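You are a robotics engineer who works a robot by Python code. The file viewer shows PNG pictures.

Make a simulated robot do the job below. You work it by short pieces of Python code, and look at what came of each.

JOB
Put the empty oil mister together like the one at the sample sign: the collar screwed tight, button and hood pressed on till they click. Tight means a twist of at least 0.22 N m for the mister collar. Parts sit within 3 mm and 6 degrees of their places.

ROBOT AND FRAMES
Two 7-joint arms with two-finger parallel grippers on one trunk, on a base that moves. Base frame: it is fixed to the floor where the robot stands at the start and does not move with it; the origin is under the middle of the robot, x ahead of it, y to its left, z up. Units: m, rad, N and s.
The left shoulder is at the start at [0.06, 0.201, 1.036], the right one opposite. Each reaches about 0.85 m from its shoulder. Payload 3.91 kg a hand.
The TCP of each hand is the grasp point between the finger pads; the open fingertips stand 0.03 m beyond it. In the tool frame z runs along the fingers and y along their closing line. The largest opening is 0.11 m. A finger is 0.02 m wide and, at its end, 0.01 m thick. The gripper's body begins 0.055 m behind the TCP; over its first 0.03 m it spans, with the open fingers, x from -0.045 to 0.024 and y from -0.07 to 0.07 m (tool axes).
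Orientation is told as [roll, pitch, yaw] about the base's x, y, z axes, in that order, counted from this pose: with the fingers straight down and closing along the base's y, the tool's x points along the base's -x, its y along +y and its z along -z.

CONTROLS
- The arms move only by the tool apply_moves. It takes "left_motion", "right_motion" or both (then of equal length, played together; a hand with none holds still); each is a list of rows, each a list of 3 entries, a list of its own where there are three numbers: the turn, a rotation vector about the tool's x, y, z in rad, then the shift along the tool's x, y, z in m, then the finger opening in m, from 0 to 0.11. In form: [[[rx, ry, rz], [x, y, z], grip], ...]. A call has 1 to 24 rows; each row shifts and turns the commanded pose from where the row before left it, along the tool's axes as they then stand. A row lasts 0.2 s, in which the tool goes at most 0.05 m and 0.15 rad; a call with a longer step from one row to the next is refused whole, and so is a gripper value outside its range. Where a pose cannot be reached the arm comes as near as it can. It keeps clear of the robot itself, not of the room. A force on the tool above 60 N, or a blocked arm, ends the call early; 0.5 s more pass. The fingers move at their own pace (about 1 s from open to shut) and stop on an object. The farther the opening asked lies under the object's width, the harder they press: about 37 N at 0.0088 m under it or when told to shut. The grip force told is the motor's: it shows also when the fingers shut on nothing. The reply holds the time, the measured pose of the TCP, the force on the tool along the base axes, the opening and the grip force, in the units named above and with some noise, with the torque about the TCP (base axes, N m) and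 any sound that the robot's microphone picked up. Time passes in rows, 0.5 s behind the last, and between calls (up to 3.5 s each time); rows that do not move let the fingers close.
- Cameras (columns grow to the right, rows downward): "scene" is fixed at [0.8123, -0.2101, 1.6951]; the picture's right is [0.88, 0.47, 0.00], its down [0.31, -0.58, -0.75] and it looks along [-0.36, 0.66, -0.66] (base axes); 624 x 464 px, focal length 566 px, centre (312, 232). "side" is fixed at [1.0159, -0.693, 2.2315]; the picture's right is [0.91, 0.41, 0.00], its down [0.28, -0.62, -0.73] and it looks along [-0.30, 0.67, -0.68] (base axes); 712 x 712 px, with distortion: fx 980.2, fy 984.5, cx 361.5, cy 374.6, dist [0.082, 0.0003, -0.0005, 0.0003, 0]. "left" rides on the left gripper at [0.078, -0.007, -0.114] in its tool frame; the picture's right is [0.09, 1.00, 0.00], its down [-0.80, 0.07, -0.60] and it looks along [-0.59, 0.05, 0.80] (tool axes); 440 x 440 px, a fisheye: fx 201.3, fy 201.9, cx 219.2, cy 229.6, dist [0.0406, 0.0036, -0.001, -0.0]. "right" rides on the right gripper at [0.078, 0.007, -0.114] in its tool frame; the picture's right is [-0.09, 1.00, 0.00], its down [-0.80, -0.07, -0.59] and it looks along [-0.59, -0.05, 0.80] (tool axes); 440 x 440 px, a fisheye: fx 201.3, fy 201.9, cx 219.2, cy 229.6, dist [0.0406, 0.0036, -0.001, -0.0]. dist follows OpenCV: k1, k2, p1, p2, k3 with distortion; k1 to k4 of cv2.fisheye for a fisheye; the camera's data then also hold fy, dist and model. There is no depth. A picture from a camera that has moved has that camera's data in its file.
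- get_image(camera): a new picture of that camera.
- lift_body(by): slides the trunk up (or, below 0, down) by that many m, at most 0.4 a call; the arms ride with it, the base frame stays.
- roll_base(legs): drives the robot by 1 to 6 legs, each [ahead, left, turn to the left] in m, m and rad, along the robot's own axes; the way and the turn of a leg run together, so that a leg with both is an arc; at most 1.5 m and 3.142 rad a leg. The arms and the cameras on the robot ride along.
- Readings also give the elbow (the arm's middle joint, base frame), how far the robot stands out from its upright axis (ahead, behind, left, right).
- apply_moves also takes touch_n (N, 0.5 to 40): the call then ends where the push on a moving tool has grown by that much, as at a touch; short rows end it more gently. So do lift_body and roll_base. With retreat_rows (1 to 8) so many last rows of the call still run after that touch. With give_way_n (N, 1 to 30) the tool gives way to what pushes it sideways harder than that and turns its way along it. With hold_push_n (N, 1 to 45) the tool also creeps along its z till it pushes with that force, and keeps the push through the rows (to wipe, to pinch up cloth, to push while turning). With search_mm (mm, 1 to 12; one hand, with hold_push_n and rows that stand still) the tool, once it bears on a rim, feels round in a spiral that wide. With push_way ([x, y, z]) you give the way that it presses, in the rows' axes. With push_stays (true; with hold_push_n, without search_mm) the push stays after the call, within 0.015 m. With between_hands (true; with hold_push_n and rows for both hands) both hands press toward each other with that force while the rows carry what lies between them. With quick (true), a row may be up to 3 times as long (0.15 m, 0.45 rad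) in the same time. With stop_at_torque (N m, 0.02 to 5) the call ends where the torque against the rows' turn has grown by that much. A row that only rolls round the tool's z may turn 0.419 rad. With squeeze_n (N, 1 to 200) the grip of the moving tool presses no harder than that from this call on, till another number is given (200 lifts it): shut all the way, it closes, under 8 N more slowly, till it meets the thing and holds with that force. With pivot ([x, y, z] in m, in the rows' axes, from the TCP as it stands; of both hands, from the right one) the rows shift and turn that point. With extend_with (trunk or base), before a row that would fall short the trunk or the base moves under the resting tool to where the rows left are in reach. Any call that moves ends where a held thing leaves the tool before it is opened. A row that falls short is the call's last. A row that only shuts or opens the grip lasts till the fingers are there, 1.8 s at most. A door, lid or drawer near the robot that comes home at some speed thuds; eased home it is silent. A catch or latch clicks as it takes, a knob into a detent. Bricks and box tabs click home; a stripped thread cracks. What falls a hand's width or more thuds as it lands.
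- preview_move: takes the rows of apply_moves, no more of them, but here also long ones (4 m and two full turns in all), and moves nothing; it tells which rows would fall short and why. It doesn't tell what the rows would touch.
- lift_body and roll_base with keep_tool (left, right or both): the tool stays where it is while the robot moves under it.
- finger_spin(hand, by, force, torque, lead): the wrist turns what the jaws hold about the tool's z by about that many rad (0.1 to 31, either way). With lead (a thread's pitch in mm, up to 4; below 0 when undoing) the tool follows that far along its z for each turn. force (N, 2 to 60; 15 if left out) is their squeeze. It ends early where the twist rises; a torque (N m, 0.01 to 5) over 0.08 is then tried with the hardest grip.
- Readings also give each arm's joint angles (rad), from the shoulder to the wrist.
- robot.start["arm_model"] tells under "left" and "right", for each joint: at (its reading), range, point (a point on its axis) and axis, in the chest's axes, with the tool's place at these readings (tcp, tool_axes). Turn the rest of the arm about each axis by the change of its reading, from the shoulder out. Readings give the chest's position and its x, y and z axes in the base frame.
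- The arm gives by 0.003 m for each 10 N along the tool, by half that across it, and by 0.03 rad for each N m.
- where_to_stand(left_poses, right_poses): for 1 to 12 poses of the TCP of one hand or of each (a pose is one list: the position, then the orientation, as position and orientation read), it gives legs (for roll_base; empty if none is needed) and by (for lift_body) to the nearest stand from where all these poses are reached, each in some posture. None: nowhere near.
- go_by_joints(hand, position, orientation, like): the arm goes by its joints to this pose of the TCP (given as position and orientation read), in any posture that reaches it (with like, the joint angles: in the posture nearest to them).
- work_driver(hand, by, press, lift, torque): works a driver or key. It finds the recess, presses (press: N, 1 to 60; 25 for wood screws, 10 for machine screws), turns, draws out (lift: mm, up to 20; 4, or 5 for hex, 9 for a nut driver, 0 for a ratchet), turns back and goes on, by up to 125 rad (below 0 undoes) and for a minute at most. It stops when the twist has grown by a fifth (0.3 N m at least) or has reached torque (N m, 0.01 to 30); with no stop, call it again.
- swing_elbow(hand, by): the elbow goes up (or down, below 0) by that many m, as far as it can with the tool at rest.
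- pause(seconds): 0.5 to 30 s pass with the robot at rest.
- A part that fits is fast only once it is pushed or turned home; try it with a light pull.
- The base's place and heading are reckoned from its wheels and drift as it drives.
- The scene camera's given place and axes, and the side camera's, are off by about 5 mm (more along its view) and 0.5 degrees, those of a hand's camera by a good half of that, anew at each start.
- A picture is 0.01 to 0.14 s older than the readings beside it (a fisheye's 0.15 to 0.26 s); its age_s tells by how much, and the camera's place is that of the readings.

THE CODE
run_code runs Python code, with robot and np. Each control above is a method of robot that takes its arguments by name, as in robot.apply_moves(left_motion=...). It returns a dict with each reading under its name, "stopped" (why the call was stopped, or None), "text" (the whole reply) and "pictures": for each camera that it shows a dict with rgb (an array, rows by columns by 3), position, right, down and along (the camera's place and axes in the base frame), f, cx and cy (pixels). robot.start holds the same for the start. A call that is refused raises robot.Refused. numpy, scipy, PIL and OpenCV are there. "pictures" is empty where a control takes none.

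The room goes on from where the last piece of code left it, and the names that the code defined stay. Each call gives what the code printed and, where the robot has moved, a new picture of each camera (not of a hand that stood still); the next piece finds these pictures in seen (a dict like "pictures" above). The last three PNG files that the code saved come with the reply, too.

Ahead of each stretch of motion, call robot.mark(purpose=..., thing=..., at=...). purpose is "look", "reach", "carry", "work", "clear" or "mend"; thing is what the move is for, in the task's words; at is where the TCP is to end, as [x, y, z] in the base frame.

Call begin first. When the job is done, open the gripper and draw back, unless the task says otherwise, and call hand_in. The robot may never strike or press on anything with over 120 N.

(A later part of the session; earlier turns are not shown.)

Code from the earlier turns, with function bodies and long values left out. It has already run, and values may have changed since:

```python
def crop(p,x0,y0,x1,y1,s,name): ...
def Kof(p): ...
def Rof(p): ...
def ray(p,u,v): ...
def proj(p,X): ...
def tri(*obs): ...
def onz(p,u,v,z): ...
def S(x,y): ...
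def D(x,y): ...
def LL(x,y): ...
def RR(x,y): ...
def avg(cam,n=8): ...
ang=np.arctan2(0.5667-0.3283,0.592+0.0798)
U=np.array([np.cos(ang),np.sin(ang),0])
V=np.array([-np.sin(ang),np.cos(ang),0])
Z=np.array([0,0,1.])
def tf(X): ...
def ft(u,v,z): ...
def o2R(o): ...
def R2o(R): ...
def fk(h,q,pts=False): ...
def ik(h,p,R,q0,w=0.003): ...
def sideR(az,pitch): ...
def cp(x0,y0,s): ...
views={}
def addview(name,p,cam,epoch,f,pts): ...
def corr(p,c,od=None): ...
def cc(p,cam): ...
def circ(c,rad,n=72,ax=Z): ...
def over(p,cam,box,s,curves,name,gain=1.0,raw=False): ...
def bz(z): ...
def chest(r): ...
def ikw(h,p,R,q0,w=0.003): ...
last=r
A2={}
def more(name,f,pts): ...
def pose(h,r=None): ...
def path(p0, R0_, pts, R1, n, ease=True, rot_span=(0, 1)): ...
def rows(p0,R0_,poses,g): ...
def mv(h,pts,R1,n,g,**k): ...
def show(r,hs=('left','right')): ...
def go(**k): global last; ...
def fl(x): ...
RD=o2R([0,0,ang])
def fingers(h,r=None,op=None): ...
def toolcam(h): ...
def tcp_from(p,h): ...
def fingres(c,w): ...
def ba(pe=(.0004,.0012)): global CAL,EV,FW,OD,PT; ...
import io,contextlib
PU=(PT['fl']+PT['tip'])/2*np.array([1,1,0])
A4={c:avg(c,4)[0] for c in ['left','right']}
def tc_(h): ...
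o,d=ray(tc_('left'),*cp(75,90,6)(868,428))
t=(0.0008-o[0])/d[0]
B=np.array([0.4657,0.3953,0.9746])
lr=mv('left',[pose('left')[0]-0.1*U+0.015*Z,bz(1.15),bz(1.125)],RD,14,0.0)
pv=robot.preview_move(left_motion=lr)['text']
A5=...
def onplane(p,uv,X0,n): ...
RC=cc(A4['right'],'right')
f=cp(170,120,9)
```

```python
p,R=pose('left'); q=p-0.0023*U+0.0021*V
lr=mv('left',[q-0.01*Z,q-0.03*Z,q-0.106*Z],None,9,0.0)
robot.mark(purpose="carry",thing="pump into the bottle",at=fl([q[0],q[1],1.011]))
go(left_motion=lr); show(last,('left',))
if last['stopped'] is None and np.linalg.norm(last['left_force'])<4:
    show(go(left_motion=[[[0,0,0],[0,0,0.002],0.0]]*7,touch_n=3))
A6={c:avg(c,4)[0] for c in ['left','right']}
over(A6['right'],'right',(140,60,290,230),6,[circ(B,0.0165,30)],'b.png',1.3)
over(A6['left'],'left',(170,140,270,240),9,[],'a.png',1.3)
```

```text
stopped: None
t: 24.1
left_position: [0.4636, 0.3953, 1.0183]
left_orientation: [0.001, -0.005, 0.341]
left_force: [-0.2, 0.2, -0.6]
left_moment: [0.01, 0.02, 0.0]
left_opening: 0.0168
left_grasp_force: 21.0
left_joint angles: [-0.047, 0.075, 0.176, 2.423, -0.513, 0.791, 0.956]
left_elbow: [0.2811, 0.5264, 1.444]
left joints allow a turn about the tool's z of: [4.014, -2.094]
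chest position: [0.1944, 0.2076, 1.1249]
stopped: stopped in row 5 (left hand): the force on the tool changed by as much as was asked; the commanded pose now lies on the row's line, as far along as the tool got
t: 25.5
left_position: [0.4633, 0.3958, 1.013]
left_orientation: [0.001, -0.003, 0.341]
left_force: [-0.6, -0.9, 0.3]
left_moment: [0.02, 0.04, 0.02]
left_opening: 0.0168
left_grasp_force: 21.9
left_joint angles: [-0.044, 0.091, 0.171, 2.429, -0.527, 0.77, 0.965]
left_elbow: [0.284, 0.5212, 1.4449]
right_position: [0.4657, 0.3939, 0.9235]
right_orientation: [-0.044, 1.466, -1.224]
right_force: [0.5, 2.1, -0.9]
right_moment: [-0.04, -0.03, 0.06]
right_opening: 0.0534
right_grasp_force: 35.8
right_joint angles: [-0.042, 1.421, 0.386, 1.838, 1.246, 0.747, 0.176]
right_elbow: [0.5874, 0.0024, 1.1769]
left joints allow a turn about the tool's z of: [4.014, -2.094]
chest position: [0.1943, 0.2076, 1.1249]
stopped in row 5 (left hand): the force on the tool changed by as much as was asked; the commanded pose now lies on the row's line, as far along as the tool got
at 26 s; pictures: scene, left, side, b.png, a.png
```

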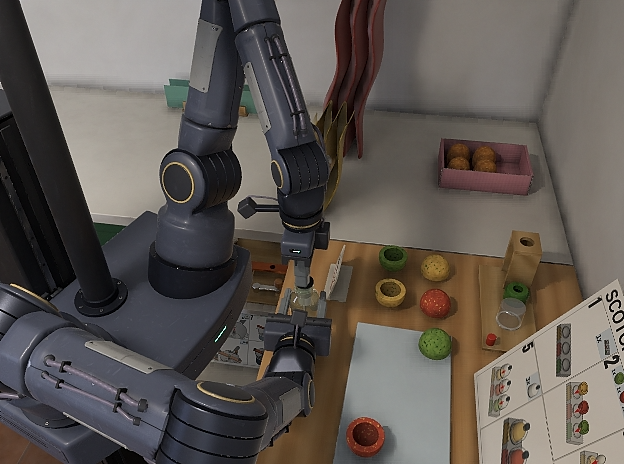

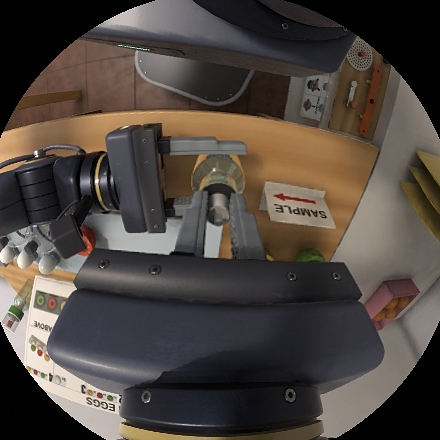

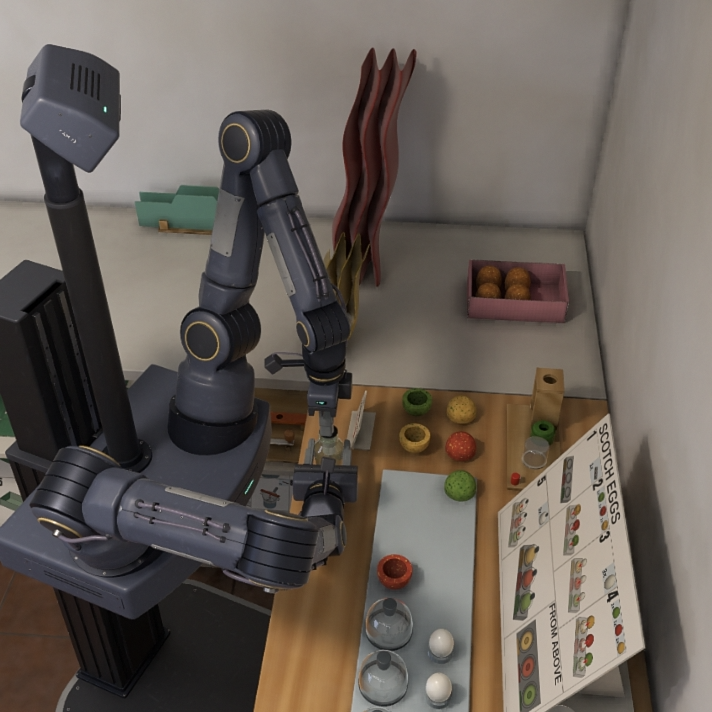

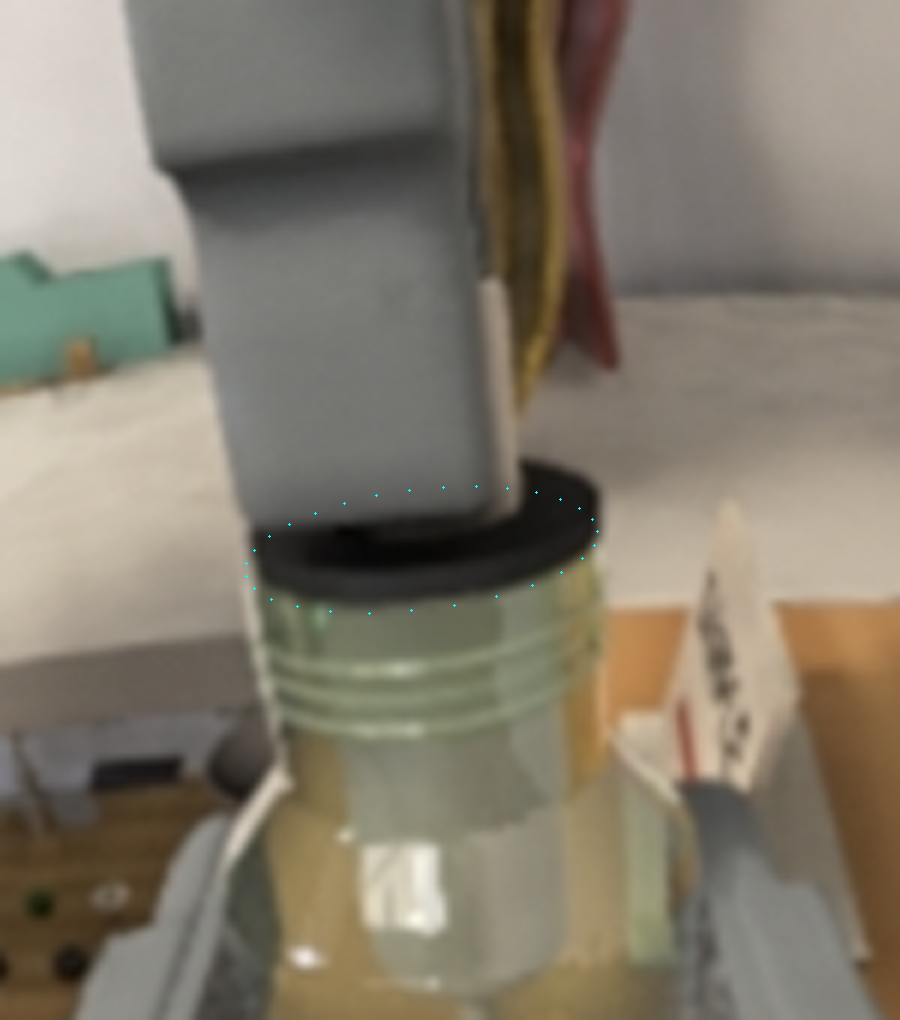

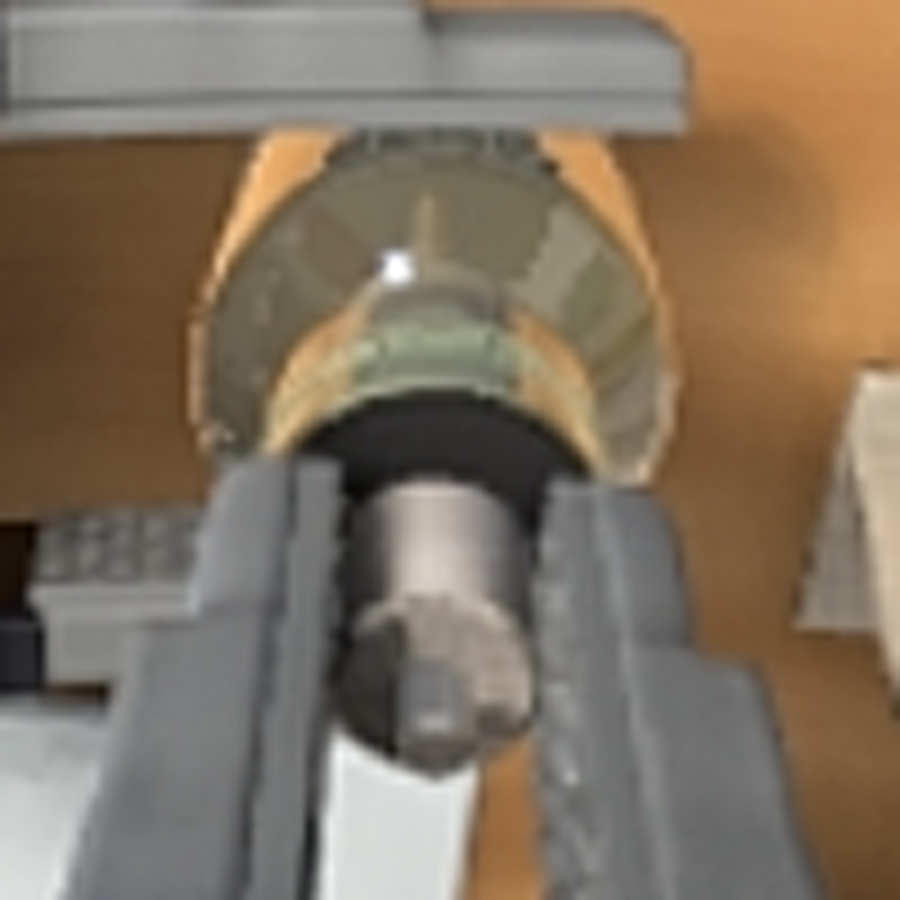

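```python
f=cp(140,60,6)
for n,uv,dv in [('finger tip centre',(363,520),-0.0185),('flange l',(252,548),0),('flange r',(601,505),0)]:
    X=onplane(RC,f(*uv),B+dv*V,V); print(n,round((X-B)@U*1000,1),round(X[2],4))
print(tcp_from(A6['left'],'left')[0])
with contextlib.redirect_stdout(io.StringIO()): ba()
for k in('col','k1','k2','k4','but','hoodb','hoodt','t1','t2','t3','mouth','fl'): print(k,PT[k],tf(PT[k]))
crop(A6['left'],40,110,260,270,5,'a.png')
def at(k,z): return np.array([PT[k][0],PT[k][1],z])
cur=[circ(at('col',0.899),0.018,30),circ(at('col',0.891),0.021,30),circ(at('col',0.869),0.021,30),circ(at('col',0.899),0.0085,20),circ(at('hoodt',0.911),0.021,30),circ(at('hoodb',0.869),0.022,30),circ(at('but',0.888),0.0075,14),circ(at('but',0.869),0.0075,14)]
over(A4['left'],'left',(75,100,205,190),10,cur,'b.png',1.3)
over(A2['right'],'right',(375,165,425,235),14,cur,'c.png',1.4)
```

```text
finger tip centre -1.8 0.9834
flange l -15.8 0.9754
flange r 17.1 0.977
[0.4633 0.3959 1.0123]
col [0.7954 0.6433 0.8992] [ 0.4567 -0.1108  0.8992]
k1 [0.7688 0.6592 0.9704] [ 0.4369 -0.0869  0.9704]
k2 [0.7491 0.7138 0.974 ] [ 0.4366 -0.0289  0.974 ]
k4 [0.8164 0.6753 0.9723] [ 0.4872 -0.0876  0.9723]
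but [0.7826 0.5165 0.8877] [ 0.4021 -0.226   0.8877]
hoodb [0.7992 0.5829 0.8725] [ 0.44   -0.169   0.8725]
hoodt [0.7987 0.5829 0.9104] [ 0.4396 -0.1688  0.9104]
t1 [0.7077 0.7052 0.8686] [ 0.3947 -0.0231  0.8686]
t2 [0.7749 0.4994 0.8678] [ 0.3892 -0.2395  0.8678]
t3 [0.8666 0.529  0.8698] [ 0.4855 -0.2424  0.8698]
mouth [0.4652 0.3953 0.9744] [ 0.0625 -0.2341  0.9744]
fl [0.7828 0.6953 0.9764] [ 0.4622 -0.0576  0.9764]
at 26 s; pictures: a.png, b.png, c.png
```

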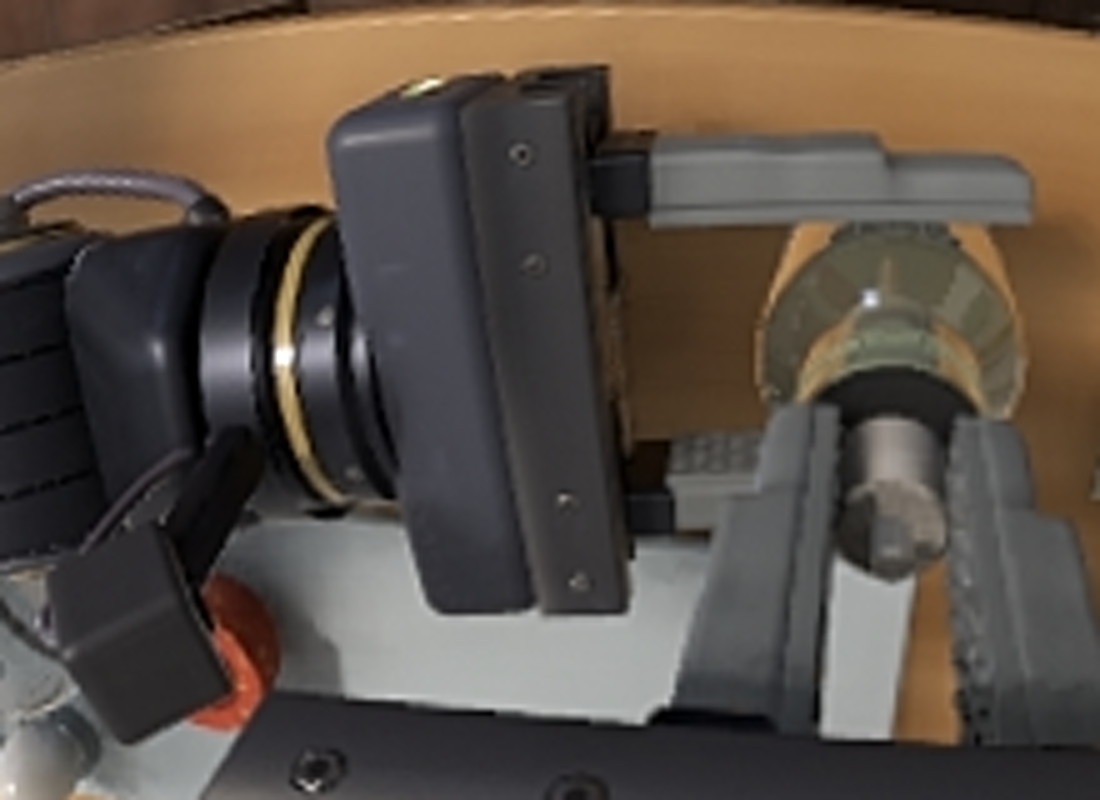

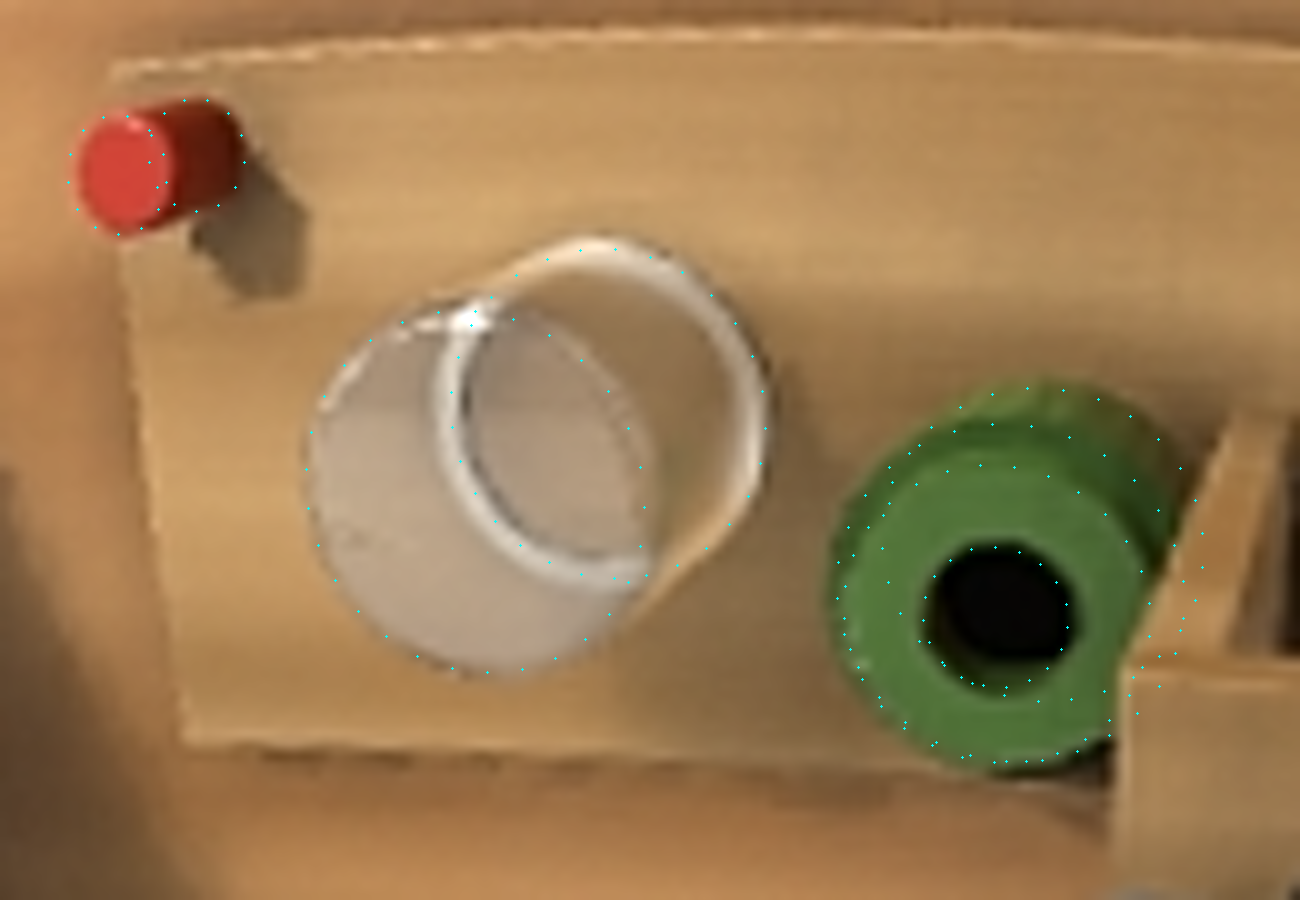

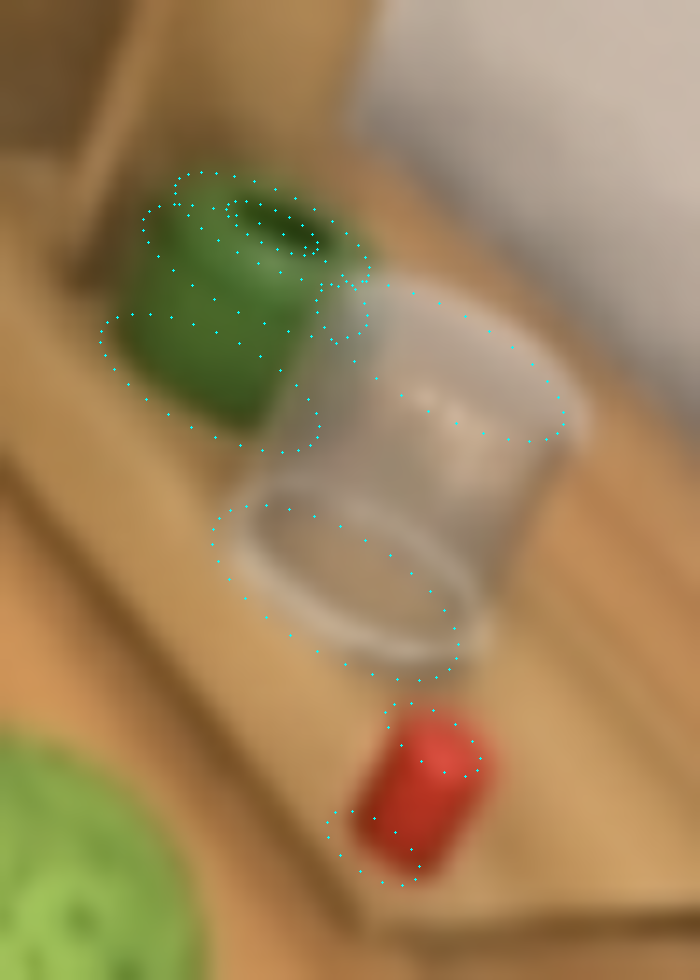

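```python
RCo=o2R([0,0,ang-np.pi/2]); CO=at('col',0)-0.004*V
p,R=pose('left')
ps=[(p,R),(p,R),(p+0.008*Z,R),(p+0.03*Z,R)]+path(p+0.03*Z,R,[p+0.10*Z,CO+1.10*Z-0.08*U,CO+1.04*Z],RCo,16,rot_span=(0.03,0.95))
lr=rows(p,R,ps,[0.035,0.035,0.04,0.05]+[0.064]*16)
pv=robot.preview_move(left_motion=lr)['text']; print(pv, max(np.linalg.norm(x[0]) for x in lr), max(np.linalg.norm(x[1]) for x in lr))
if 'every row' in pv:
    robot.mark(purpose="reach",thing="collar",at=fl(CO+0.909*Z))
    show(go(left_motion=lr),('left',))
    A7={c:avg(c,4)[0] for c in ['left','right']}
    over(A7['right'],'right',(160,80,260,190),9,[circ(B,0.0165,30)],'b.png',1.3)
    over(A7['left'],'left',(130,70,310,230),7,[np.array([PT[k] for k in PT])],'a.png',1.3)
```

```text
every row is in reach 0.14482843636318563 0.037228965998926986
stopped: None
t: 31.1
left_position: [0.798, 0.6426, 1.0404]
left_orientation: [-0.003, -0.004, -1.226]
left_force: [0.1, 0.2, 0.7]
left_moment: [0.03, -0.01, 0.03]
left_opening: 0.0638
left_grasp_force: 0.1
left_joint angles: [0.372, 0.873, 0.133, 0.777, -0.436, 1.405, -1.464]
left_elbow: [0.4972, 0.5711, 1.2966]
left joints allow a turn about the tool's z of: [1.571, -4.712]
chest position: [0.1949, 0.2076, 1.1231]
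at 31 s; pictures: scene, left, side, b.png, a.png
```

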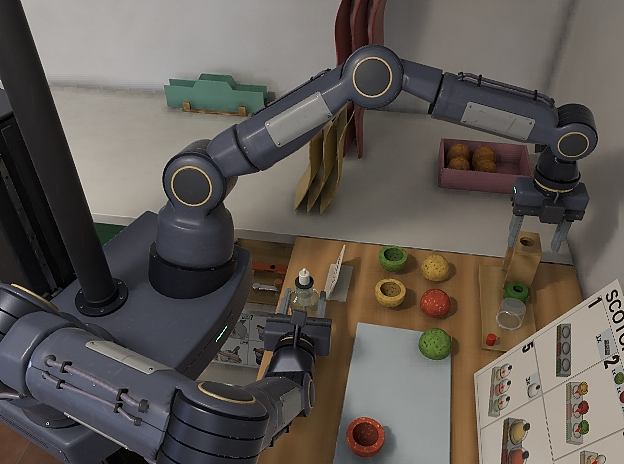

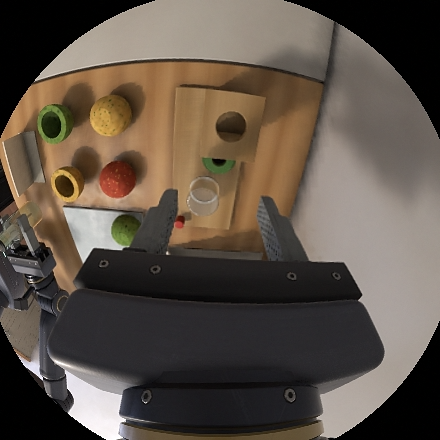

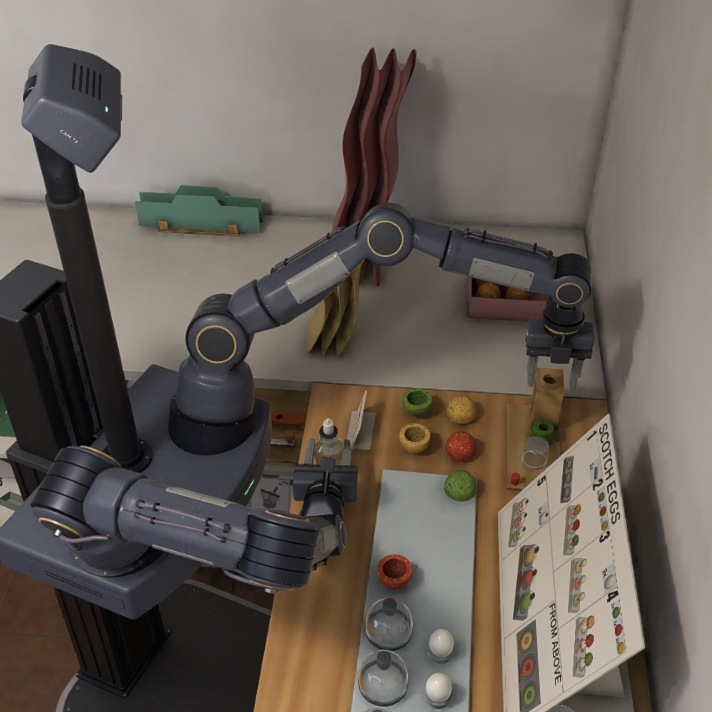

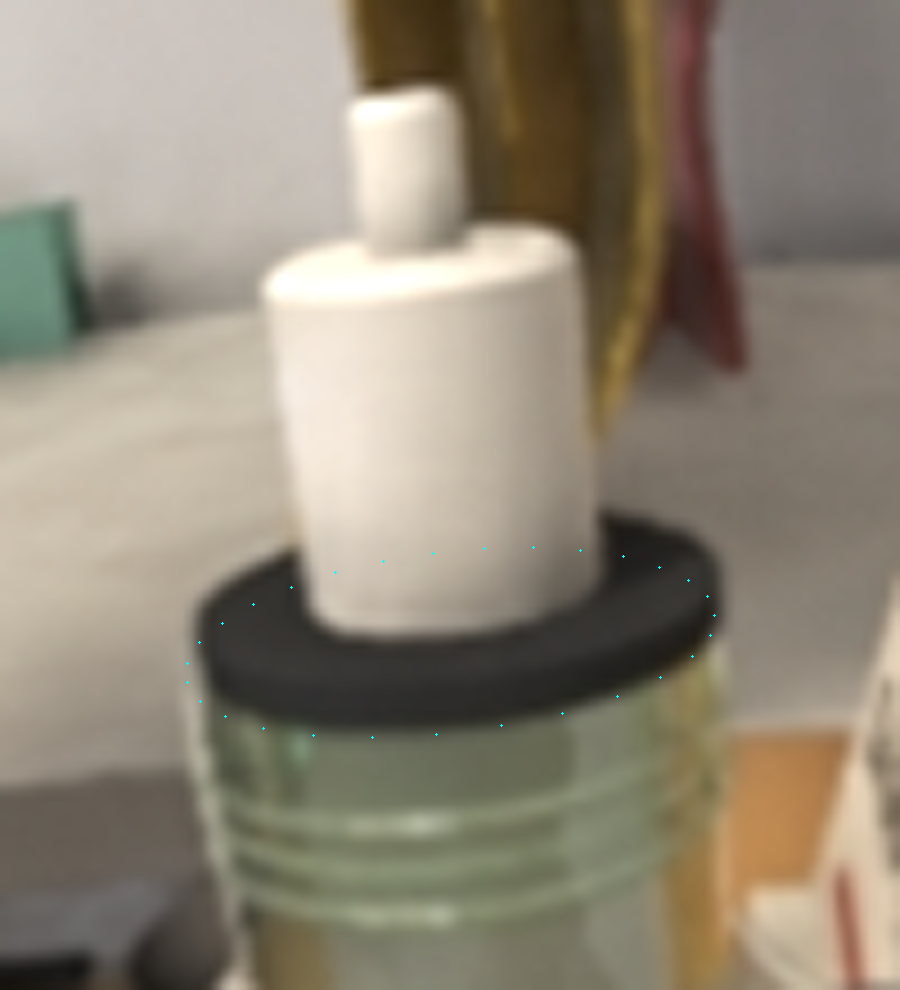

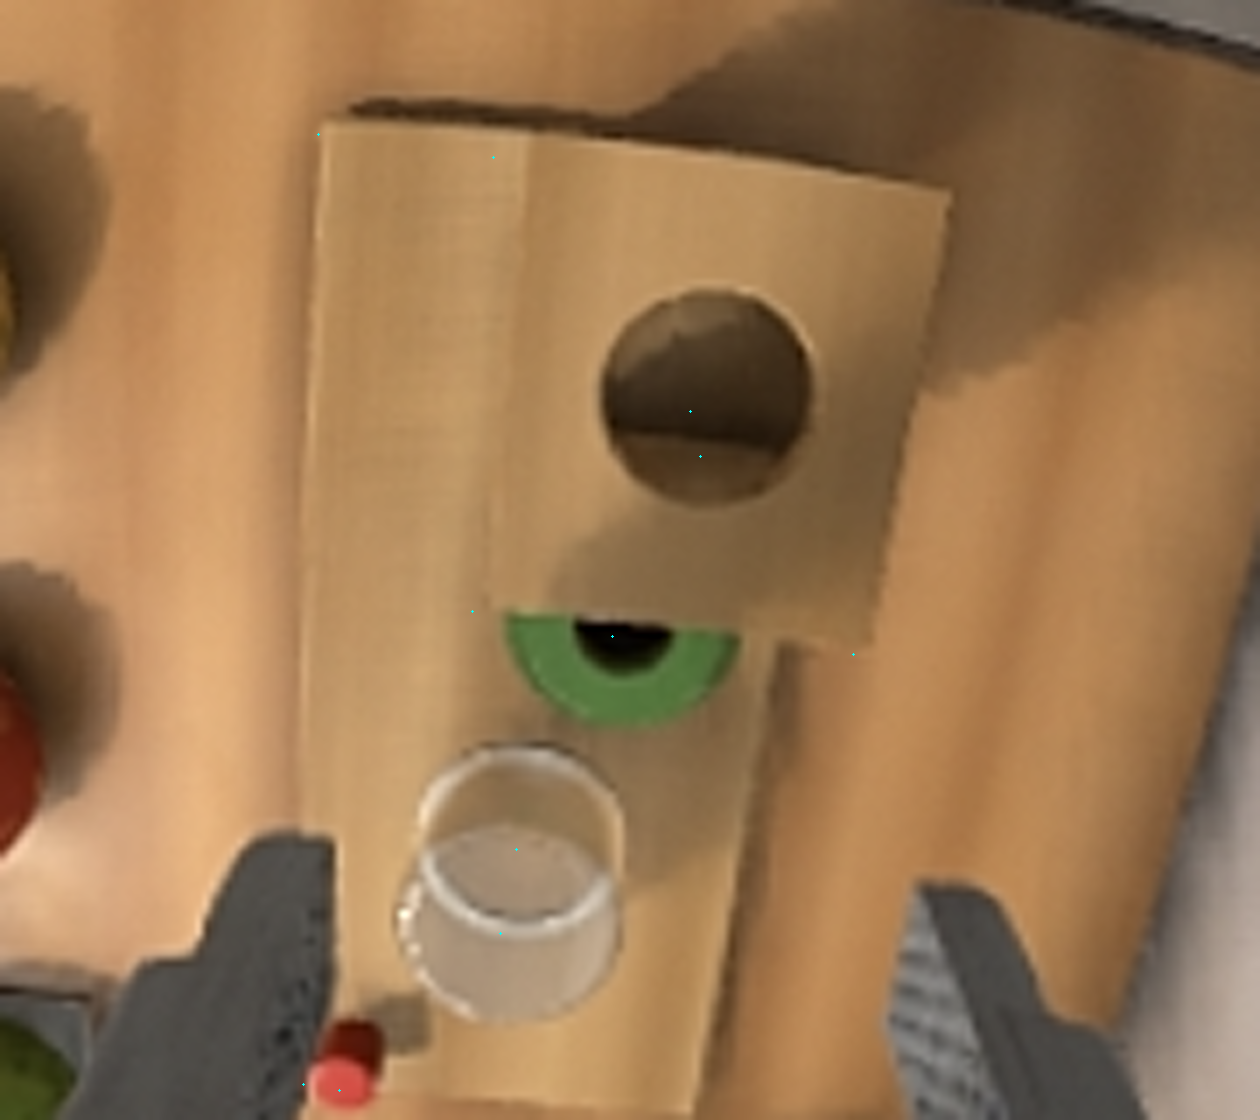

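```python
addview('L7',A7['left'],'left',1,cp(130,70,7),dict(t1=(323,120),k2=(528,135),k4=(872,648),k1=(490,606),col=(623,625),hoodb=(523,839),hoodt=(510,924),but=(343,1083),t3=(692,1112)))
addview('L6',A6['left'],'left',1,cp(170,140,9),dict(tip2=(435,724),tur2=(436,680)))
addview('R7',A7['right'],'right',1,cp(160,80,9),dict(tip2=(402,98),tur2=(421,268),mouth=(457,640)))
addview('L5',A5['left'],'left',1,cp(170,120,9),dict(mouth=(447,352),s1=(762,335)))
del views['sc']['pts']['k4'],views['L3']['pts']['k4']
ba(pe=(.0006,.0015))
p,R=tcp_from(A7['left'],'left'); print(p,pose('left')[0])
f=cp(130,70,7)
for n,uv,z in [('col',(623,625),0.899),('k1',(490,606),0.9735),('k4',(872,648),0.9735)]: print(n,onz(tc_('left'),*f(*uv),p[2]-z))
```

```text
sc rms 0.28 {} 
sd rms 0.23 {} 
L0 rms 0.35 {} [-0.0001  0.0003 -0.0002  0.0005 -0.0002  0.0003]
R0 rms 0.46 {'mouth': [0.8, -0.3]} [ 0.0002 -0.0001 -0.0001  0.0001 -0.     -0.0004]
L1 rms 0.3 {'t1': [0.2, -0.9]} [-0.0003 -0.0001 -0.001  -0.0016  0.0012  0.0007]
R1 rms 0.37 {} [-0.0003 -0.0001 -0.0015 -0.0012 -0.0016  0.0011]
R2 rms 0.26 {} [ 0.0008  0.0001  0.0016  0.0015  0.0013 -0.0005]
L3 rms 0.31 {} [-0.0002  0.0001  0.0007  0.0004  0.0003 -0.0005]
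R3 rms 0.18 {} [ 0.0009  0.0005  0.0001  0.0003 -0.0013 -0.0003]
L4 rms 0.25 {} [-0.0006  0.0007 -0.      0.0004  0.0006 -0.0004]
L7 rms 0.28 {} [-0.001  -0.0003  0.0005  0.0007 -0.0006  0.0002]
L6 rms 0.73 {'tip2': [0.0, 1.0], 'tur2': [-0.1, -1.1]} [-0.0001  0.0001 -0.0001 -0.0001  0.0001  0.    ]
R7 rms 0.26 {} [-0.0003 -0.0001  0.0001 -0.0001  0.0001  0.0002]
L5 rms 0.3 {} [ 0.0003  0.     -0.      0.0005 -0.0004 -0.0005]
fingers [ 0.6 -0.2  0.4 -0.3 -0.2  0.1  0.1 -0.1 -0.2 -0.2 -0.6  0.2  0.3  0.1
 -0.1  0.4 -0.3  0.1  0.1  0.3 -0.4  0.4] [-0.      0.0007 -0.0019]
{'scene': array([-0.0012,  0.0081,  0.0054, -0.007 ,  0.0053,  0.0055]), 'side': array([-0.0004, -0.0017,  0.0089, -0.0023, -0.0024,  0.0006]), 'left': array([-0.0003, -0.0003,  0.0015, -0.0002, -0.005 , -0.0083]), 'right': array([ 0.0007, -0.0001, -0.0035, -0.0008, -0.0023,  0.0025])} [ 0.001   0.0046 -0.0004]
but [0.7839 0.5171 0.8857] [ 0.4036 -0.2259  0.8857]
col [0.7971 0.6444 0.8969] [ 0.4586 -0.1103  0.8969]
fl [0.7847 0.6965 0.9746] [ 0.4644 -0.057   0.9746]
gb [0.5525 0.6143 0.9015] [ 0.218  -0.0569  0.9015]
hoodb [0.8007 0.5839 0.8702] [ 0.4418 -0.1686  0.8702]
hoodt [0.8003 0.5836 0.9083] [ 0.4413 -0.1687  0.9083]
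k1 [0.7704 0.6599 0.9691] [ 0.4386 -0.0868  0.9691]
k2 [0.7513 0.7161 0.9709] [ 0.4394 -0.0275  0.9709]
k4 [0.8181 0.6759 0.9715] [ 0.4889 -0.0877  0.9715]
mc [0.5541 0.4452 0.8669] [ 0.163  -0.2168  0.8669]
mouth [0.4656 0.3959 0.9731] [ 0.0631 -0.2337  0.9731]
rb [0.6677 0.2254 0.9041] [ 0.1965 -0.462   0.9041]
s1 [0.465  0.4705 0.86  ] [ 0.0875 -0.1631  0.86  ]
s2 [0.5097 0.485  0.861 ] [ 0.1345 -0.1644  0.861 ]
s3 [0.48   0.5797 0.8623] [ 0.1381 -0.0652  0.8623]
s4 [0.4352 0.5656 0.862 ] [ 0.0912 -0.0635  0.862 ]
t1 [0.7086 0.7069 0.8665] [ 0.3961 -0.0218  0.8665]
t2 [0.7762 0.5001 0.8654] [ 0.3906 -0.2393  0.8654]
t3 [0.8684 0.5299 0.8672] [ 0.4875 -0.2421  0.8672]
tc [0.3276 0.6095 0.8581] [0.0045 0.0138 0.8581]
tip [0.7847 0.696  1.0046] [ 0.4641 -0.0576  1.0046]
tip2 [0.4658 0.3963 1.0065] [ 0.0634 -0.2333  1.0065]
tur2 [0.4661 0.3965 0.9967] [ 0.0637 -0.2333  0.9967]
yb [0.5847 0.5213 0.9023] [ 0.2173 -0.1553  0.9023]
[0.7979 0.6434 1.0396] [0.798  0.6426 1.0404]
col [0.0026 0.0006 0.1406]
k1 [ 0.0259 -0.0189  0.0661]
k4 [0.0247 0.031  0.0661]
at 31 s; pictures: none, as the robot has not moved
```

```python
p,R=pose('left'); q=p-0.0025*R[:,0]+0.0002*R[:,1]; q[2]=0.9255
go(left_motion=mv('left',[q+0.08*Z,q],RCo,7,0.060)); show(last,('left',))
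if last['stopped'] is None and np.linalg.norm(last['left_force'])<4:
    go(left_motion=[[[0,0,0],[0,0,0.00425],0.056]]*4,touch_n=4); show(last,('left',))
    if last['stopped'] is None:
        go(left_motion=[[[0,0,0],[0,0,0],0.0]],squeeze_n=25); show(last,('left',))
A8={c:avg(c,4)[0] for c in ['scene']}
crop(A8['scene'],465,190,585,345,7,'a.png')
```

```text
stopped: None
t: 32.9
left_position: [0.7985, 0.6379, 0.9233]
left_orientation: [0.0, 0.002, -1.236]
left_force: [0.0, 0.1, -1.2]
left_moment: [0.04, 0.03, 0.0]
left_opening: 0.0597
left_grasp_force: 0.2
left_joint angles: [0.419, 1.014, 0.106, 0.873, -0.459, 1.162, -1.438]
left_elbow: [0.5165, 0.579, 1.2542]
left joints allow a turn about the tool's z of: [1.745, -4.887]
chest position: [0.195, 0.2077, 1.1231]
stopped: None
t: 34.2
left_position: [0.7987, 0.6376, 0.908]
left_orientation: [0.0, 0.002, -1.236]
left_force: [-0.3, -0.7, 0.8]
left_moment: [0.03, 0.03, -0.03]
left_opening: 0.056
left_grasp_force: 0.1
left_joint angles: [0.426, 1.04, 0.103, 0.867, -0.461, 1.14, -1.438]
left_elbow: [0.5207, 0.5798, 1.2459]
left joints allow a turn about the tool's z of: [1.745, -4.887]
chest position: [0.195, 0.2076, 1.1231]
stopped: None
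t: 35.7
left_position: [0.799, 0.6393, 0.908]
left_orientation: [0.001, 0.001, -1.239]
left_force: [-0.3, -0.6, 1.1]
left_mean force: [0.18, 0.15, 0.34]
left_moment: [0.01, 0.0, -0.01]
left_opening: 0.0453
left_grasp_force: 22.2
left_joint angles: [0.428, 1.04, 0.105, 0.867, -0.461, 1.138, -1.442]
left_elbow: [0.5161, 0.5809, 1.2456]
left joints allow a turn about the tool's z of: [1.745, -4.887]
chest position: [0.1949, 0.2076, 1.1231]
at 36 s; pictures: scene, left, side, a.png
```

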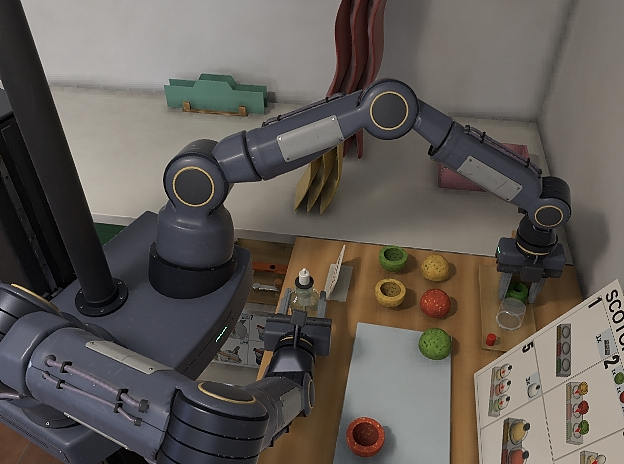

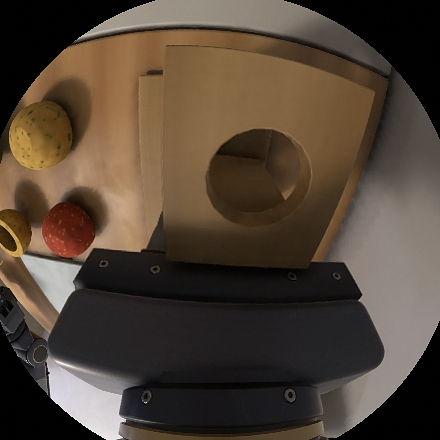

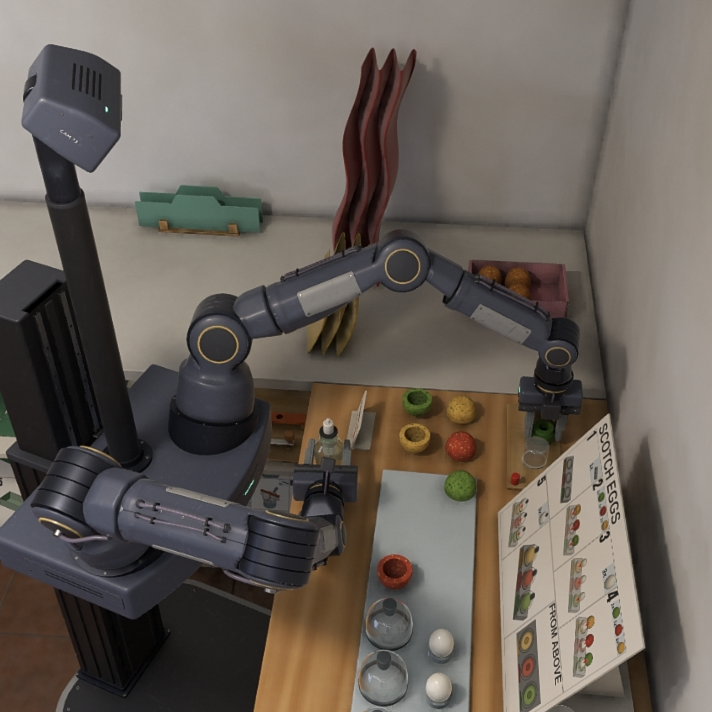

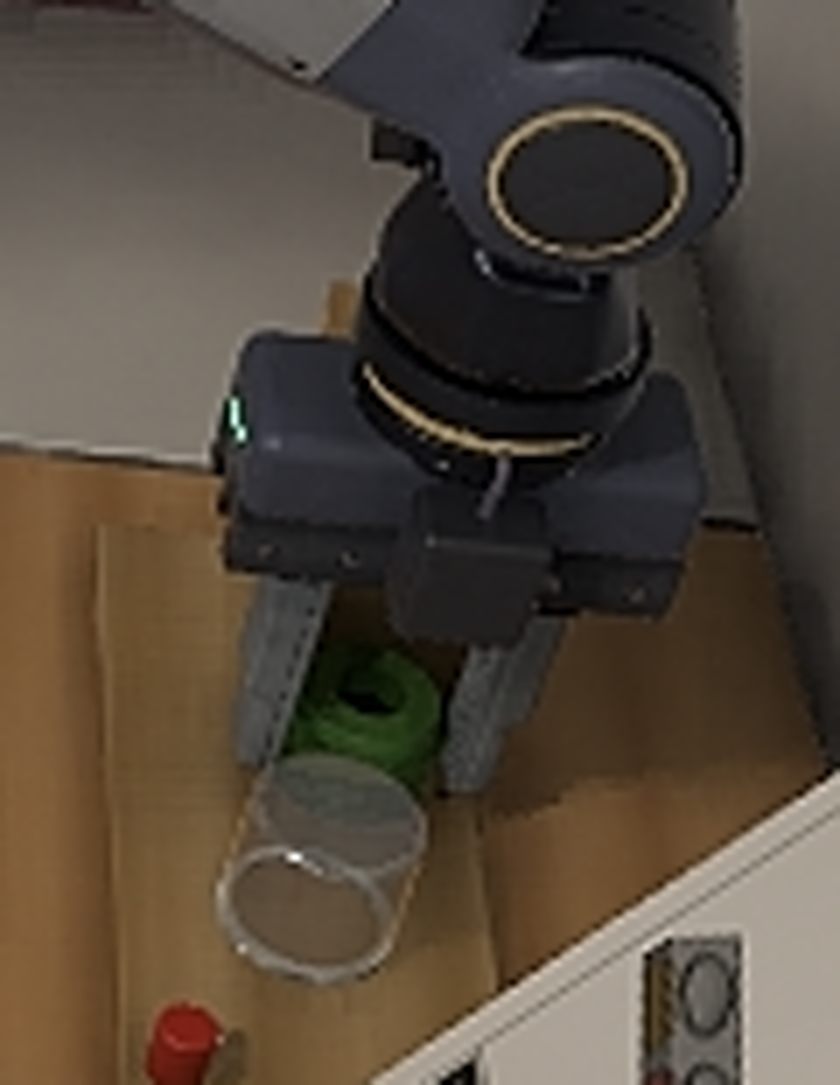

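```python
B=np.array([0.4657,0.3962,0.9735]); RC=cc(A4['right'],'right')
p,R=pose('left'); T=bz(1.058)+0.006*U
ps=path(p,R,[p+0.10*Z-0.012*V,p+0.19*Z-0.02*V,T+0.07*Z+0.05*U,T+0.05*Z,T],RD,22,rot_span=(0.24,0.97))
lr=rows(p,R,ps,0.0)
for a,b in ps[:9]: print(tf(a),round(R2o(b)[2],2))
mx=max(np.linalg.norm(x[0]) for x in lr)
pv=robot.preview_move(left_motion=lr)['text']; print(pv,mx, max(np.linalg.norm(x[1]) for x in lr))
if 'every row' in pv and mx<0.15:
    robot.mark(purpose="carry",thing="collar onto the bottle's neck",at=fl([T[0],T[1],1.005]))
    show(go(left_motion=lr))
    A9={c:avg(c,4)[0] for c in ['left','right']}
    over(A9['right'],'right',(140,20,270,190),7,[circ(B,0.0165,30)],'b.png',1.3)
    over(A9['left'],'left',(165,150,275,250),10,[],'a.png',1.4)
```

```text
[ 0.4587 -0.1166  0.9147] -1.24
[ 0.4585 -0.1181  0.9275] -1.24
[ 0.4574 -0.1204  0.9448] -1.24
[ 0.4539 -0.1236  0.9653] -1.24
[ 0.446  -0.1282  0.9875] -1.24
[ 0.4322 -0.1343  1.0094] -1.24
[ 0.4129 -0.1416  1.0292] -1.2
[ 0.3892 -0.1497  1.0462] -1.07
[ 0.3624 -0.1583  1.0604] -0.94
every row is in reach 0.1339087371817186 0.032708298195353626
stopped: None
t: 40.5
left_position: [0.4719, 0.3959, 1.0567]
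left_orientation: [-0.002, 0.005, 0.344]
left_force: [-0.4, 0.3, 0.1]
left_moment: [0.04, 0.01, -0.01]
left_opening: 0.045
left_grasp_force: 21.0
left_joint angles: [-0.162, -0.005, 0.101, 2.328, -0.412, 0.956, 0.873]
left_elbow: [0.2478, 0.5264, 1.4421]
right_position: [0.4657, 0.3938, 0.9235]
right_orientation: [-0.031, 1.464, -1.215]
right_force: [-0.6, 0.5, 0.3]
right_moment: [-0.02, -0.06, 0.01]
right_opening: 0.0534
right_grasp_force: 36.7
right_joint angles: [-0.04, 1.421, 0.386, 1.838, 1.246, 0.749, 0.175]
right_elbow: [0.5858, 0.0014, 1.1775]
left joints allow a turn about the tool's z of: [3.84, -2.094]
chest position: [0.1944, 0.2074, 1.1257]
at 40 s; pictures: scene, left, side, b.png, a.png
```

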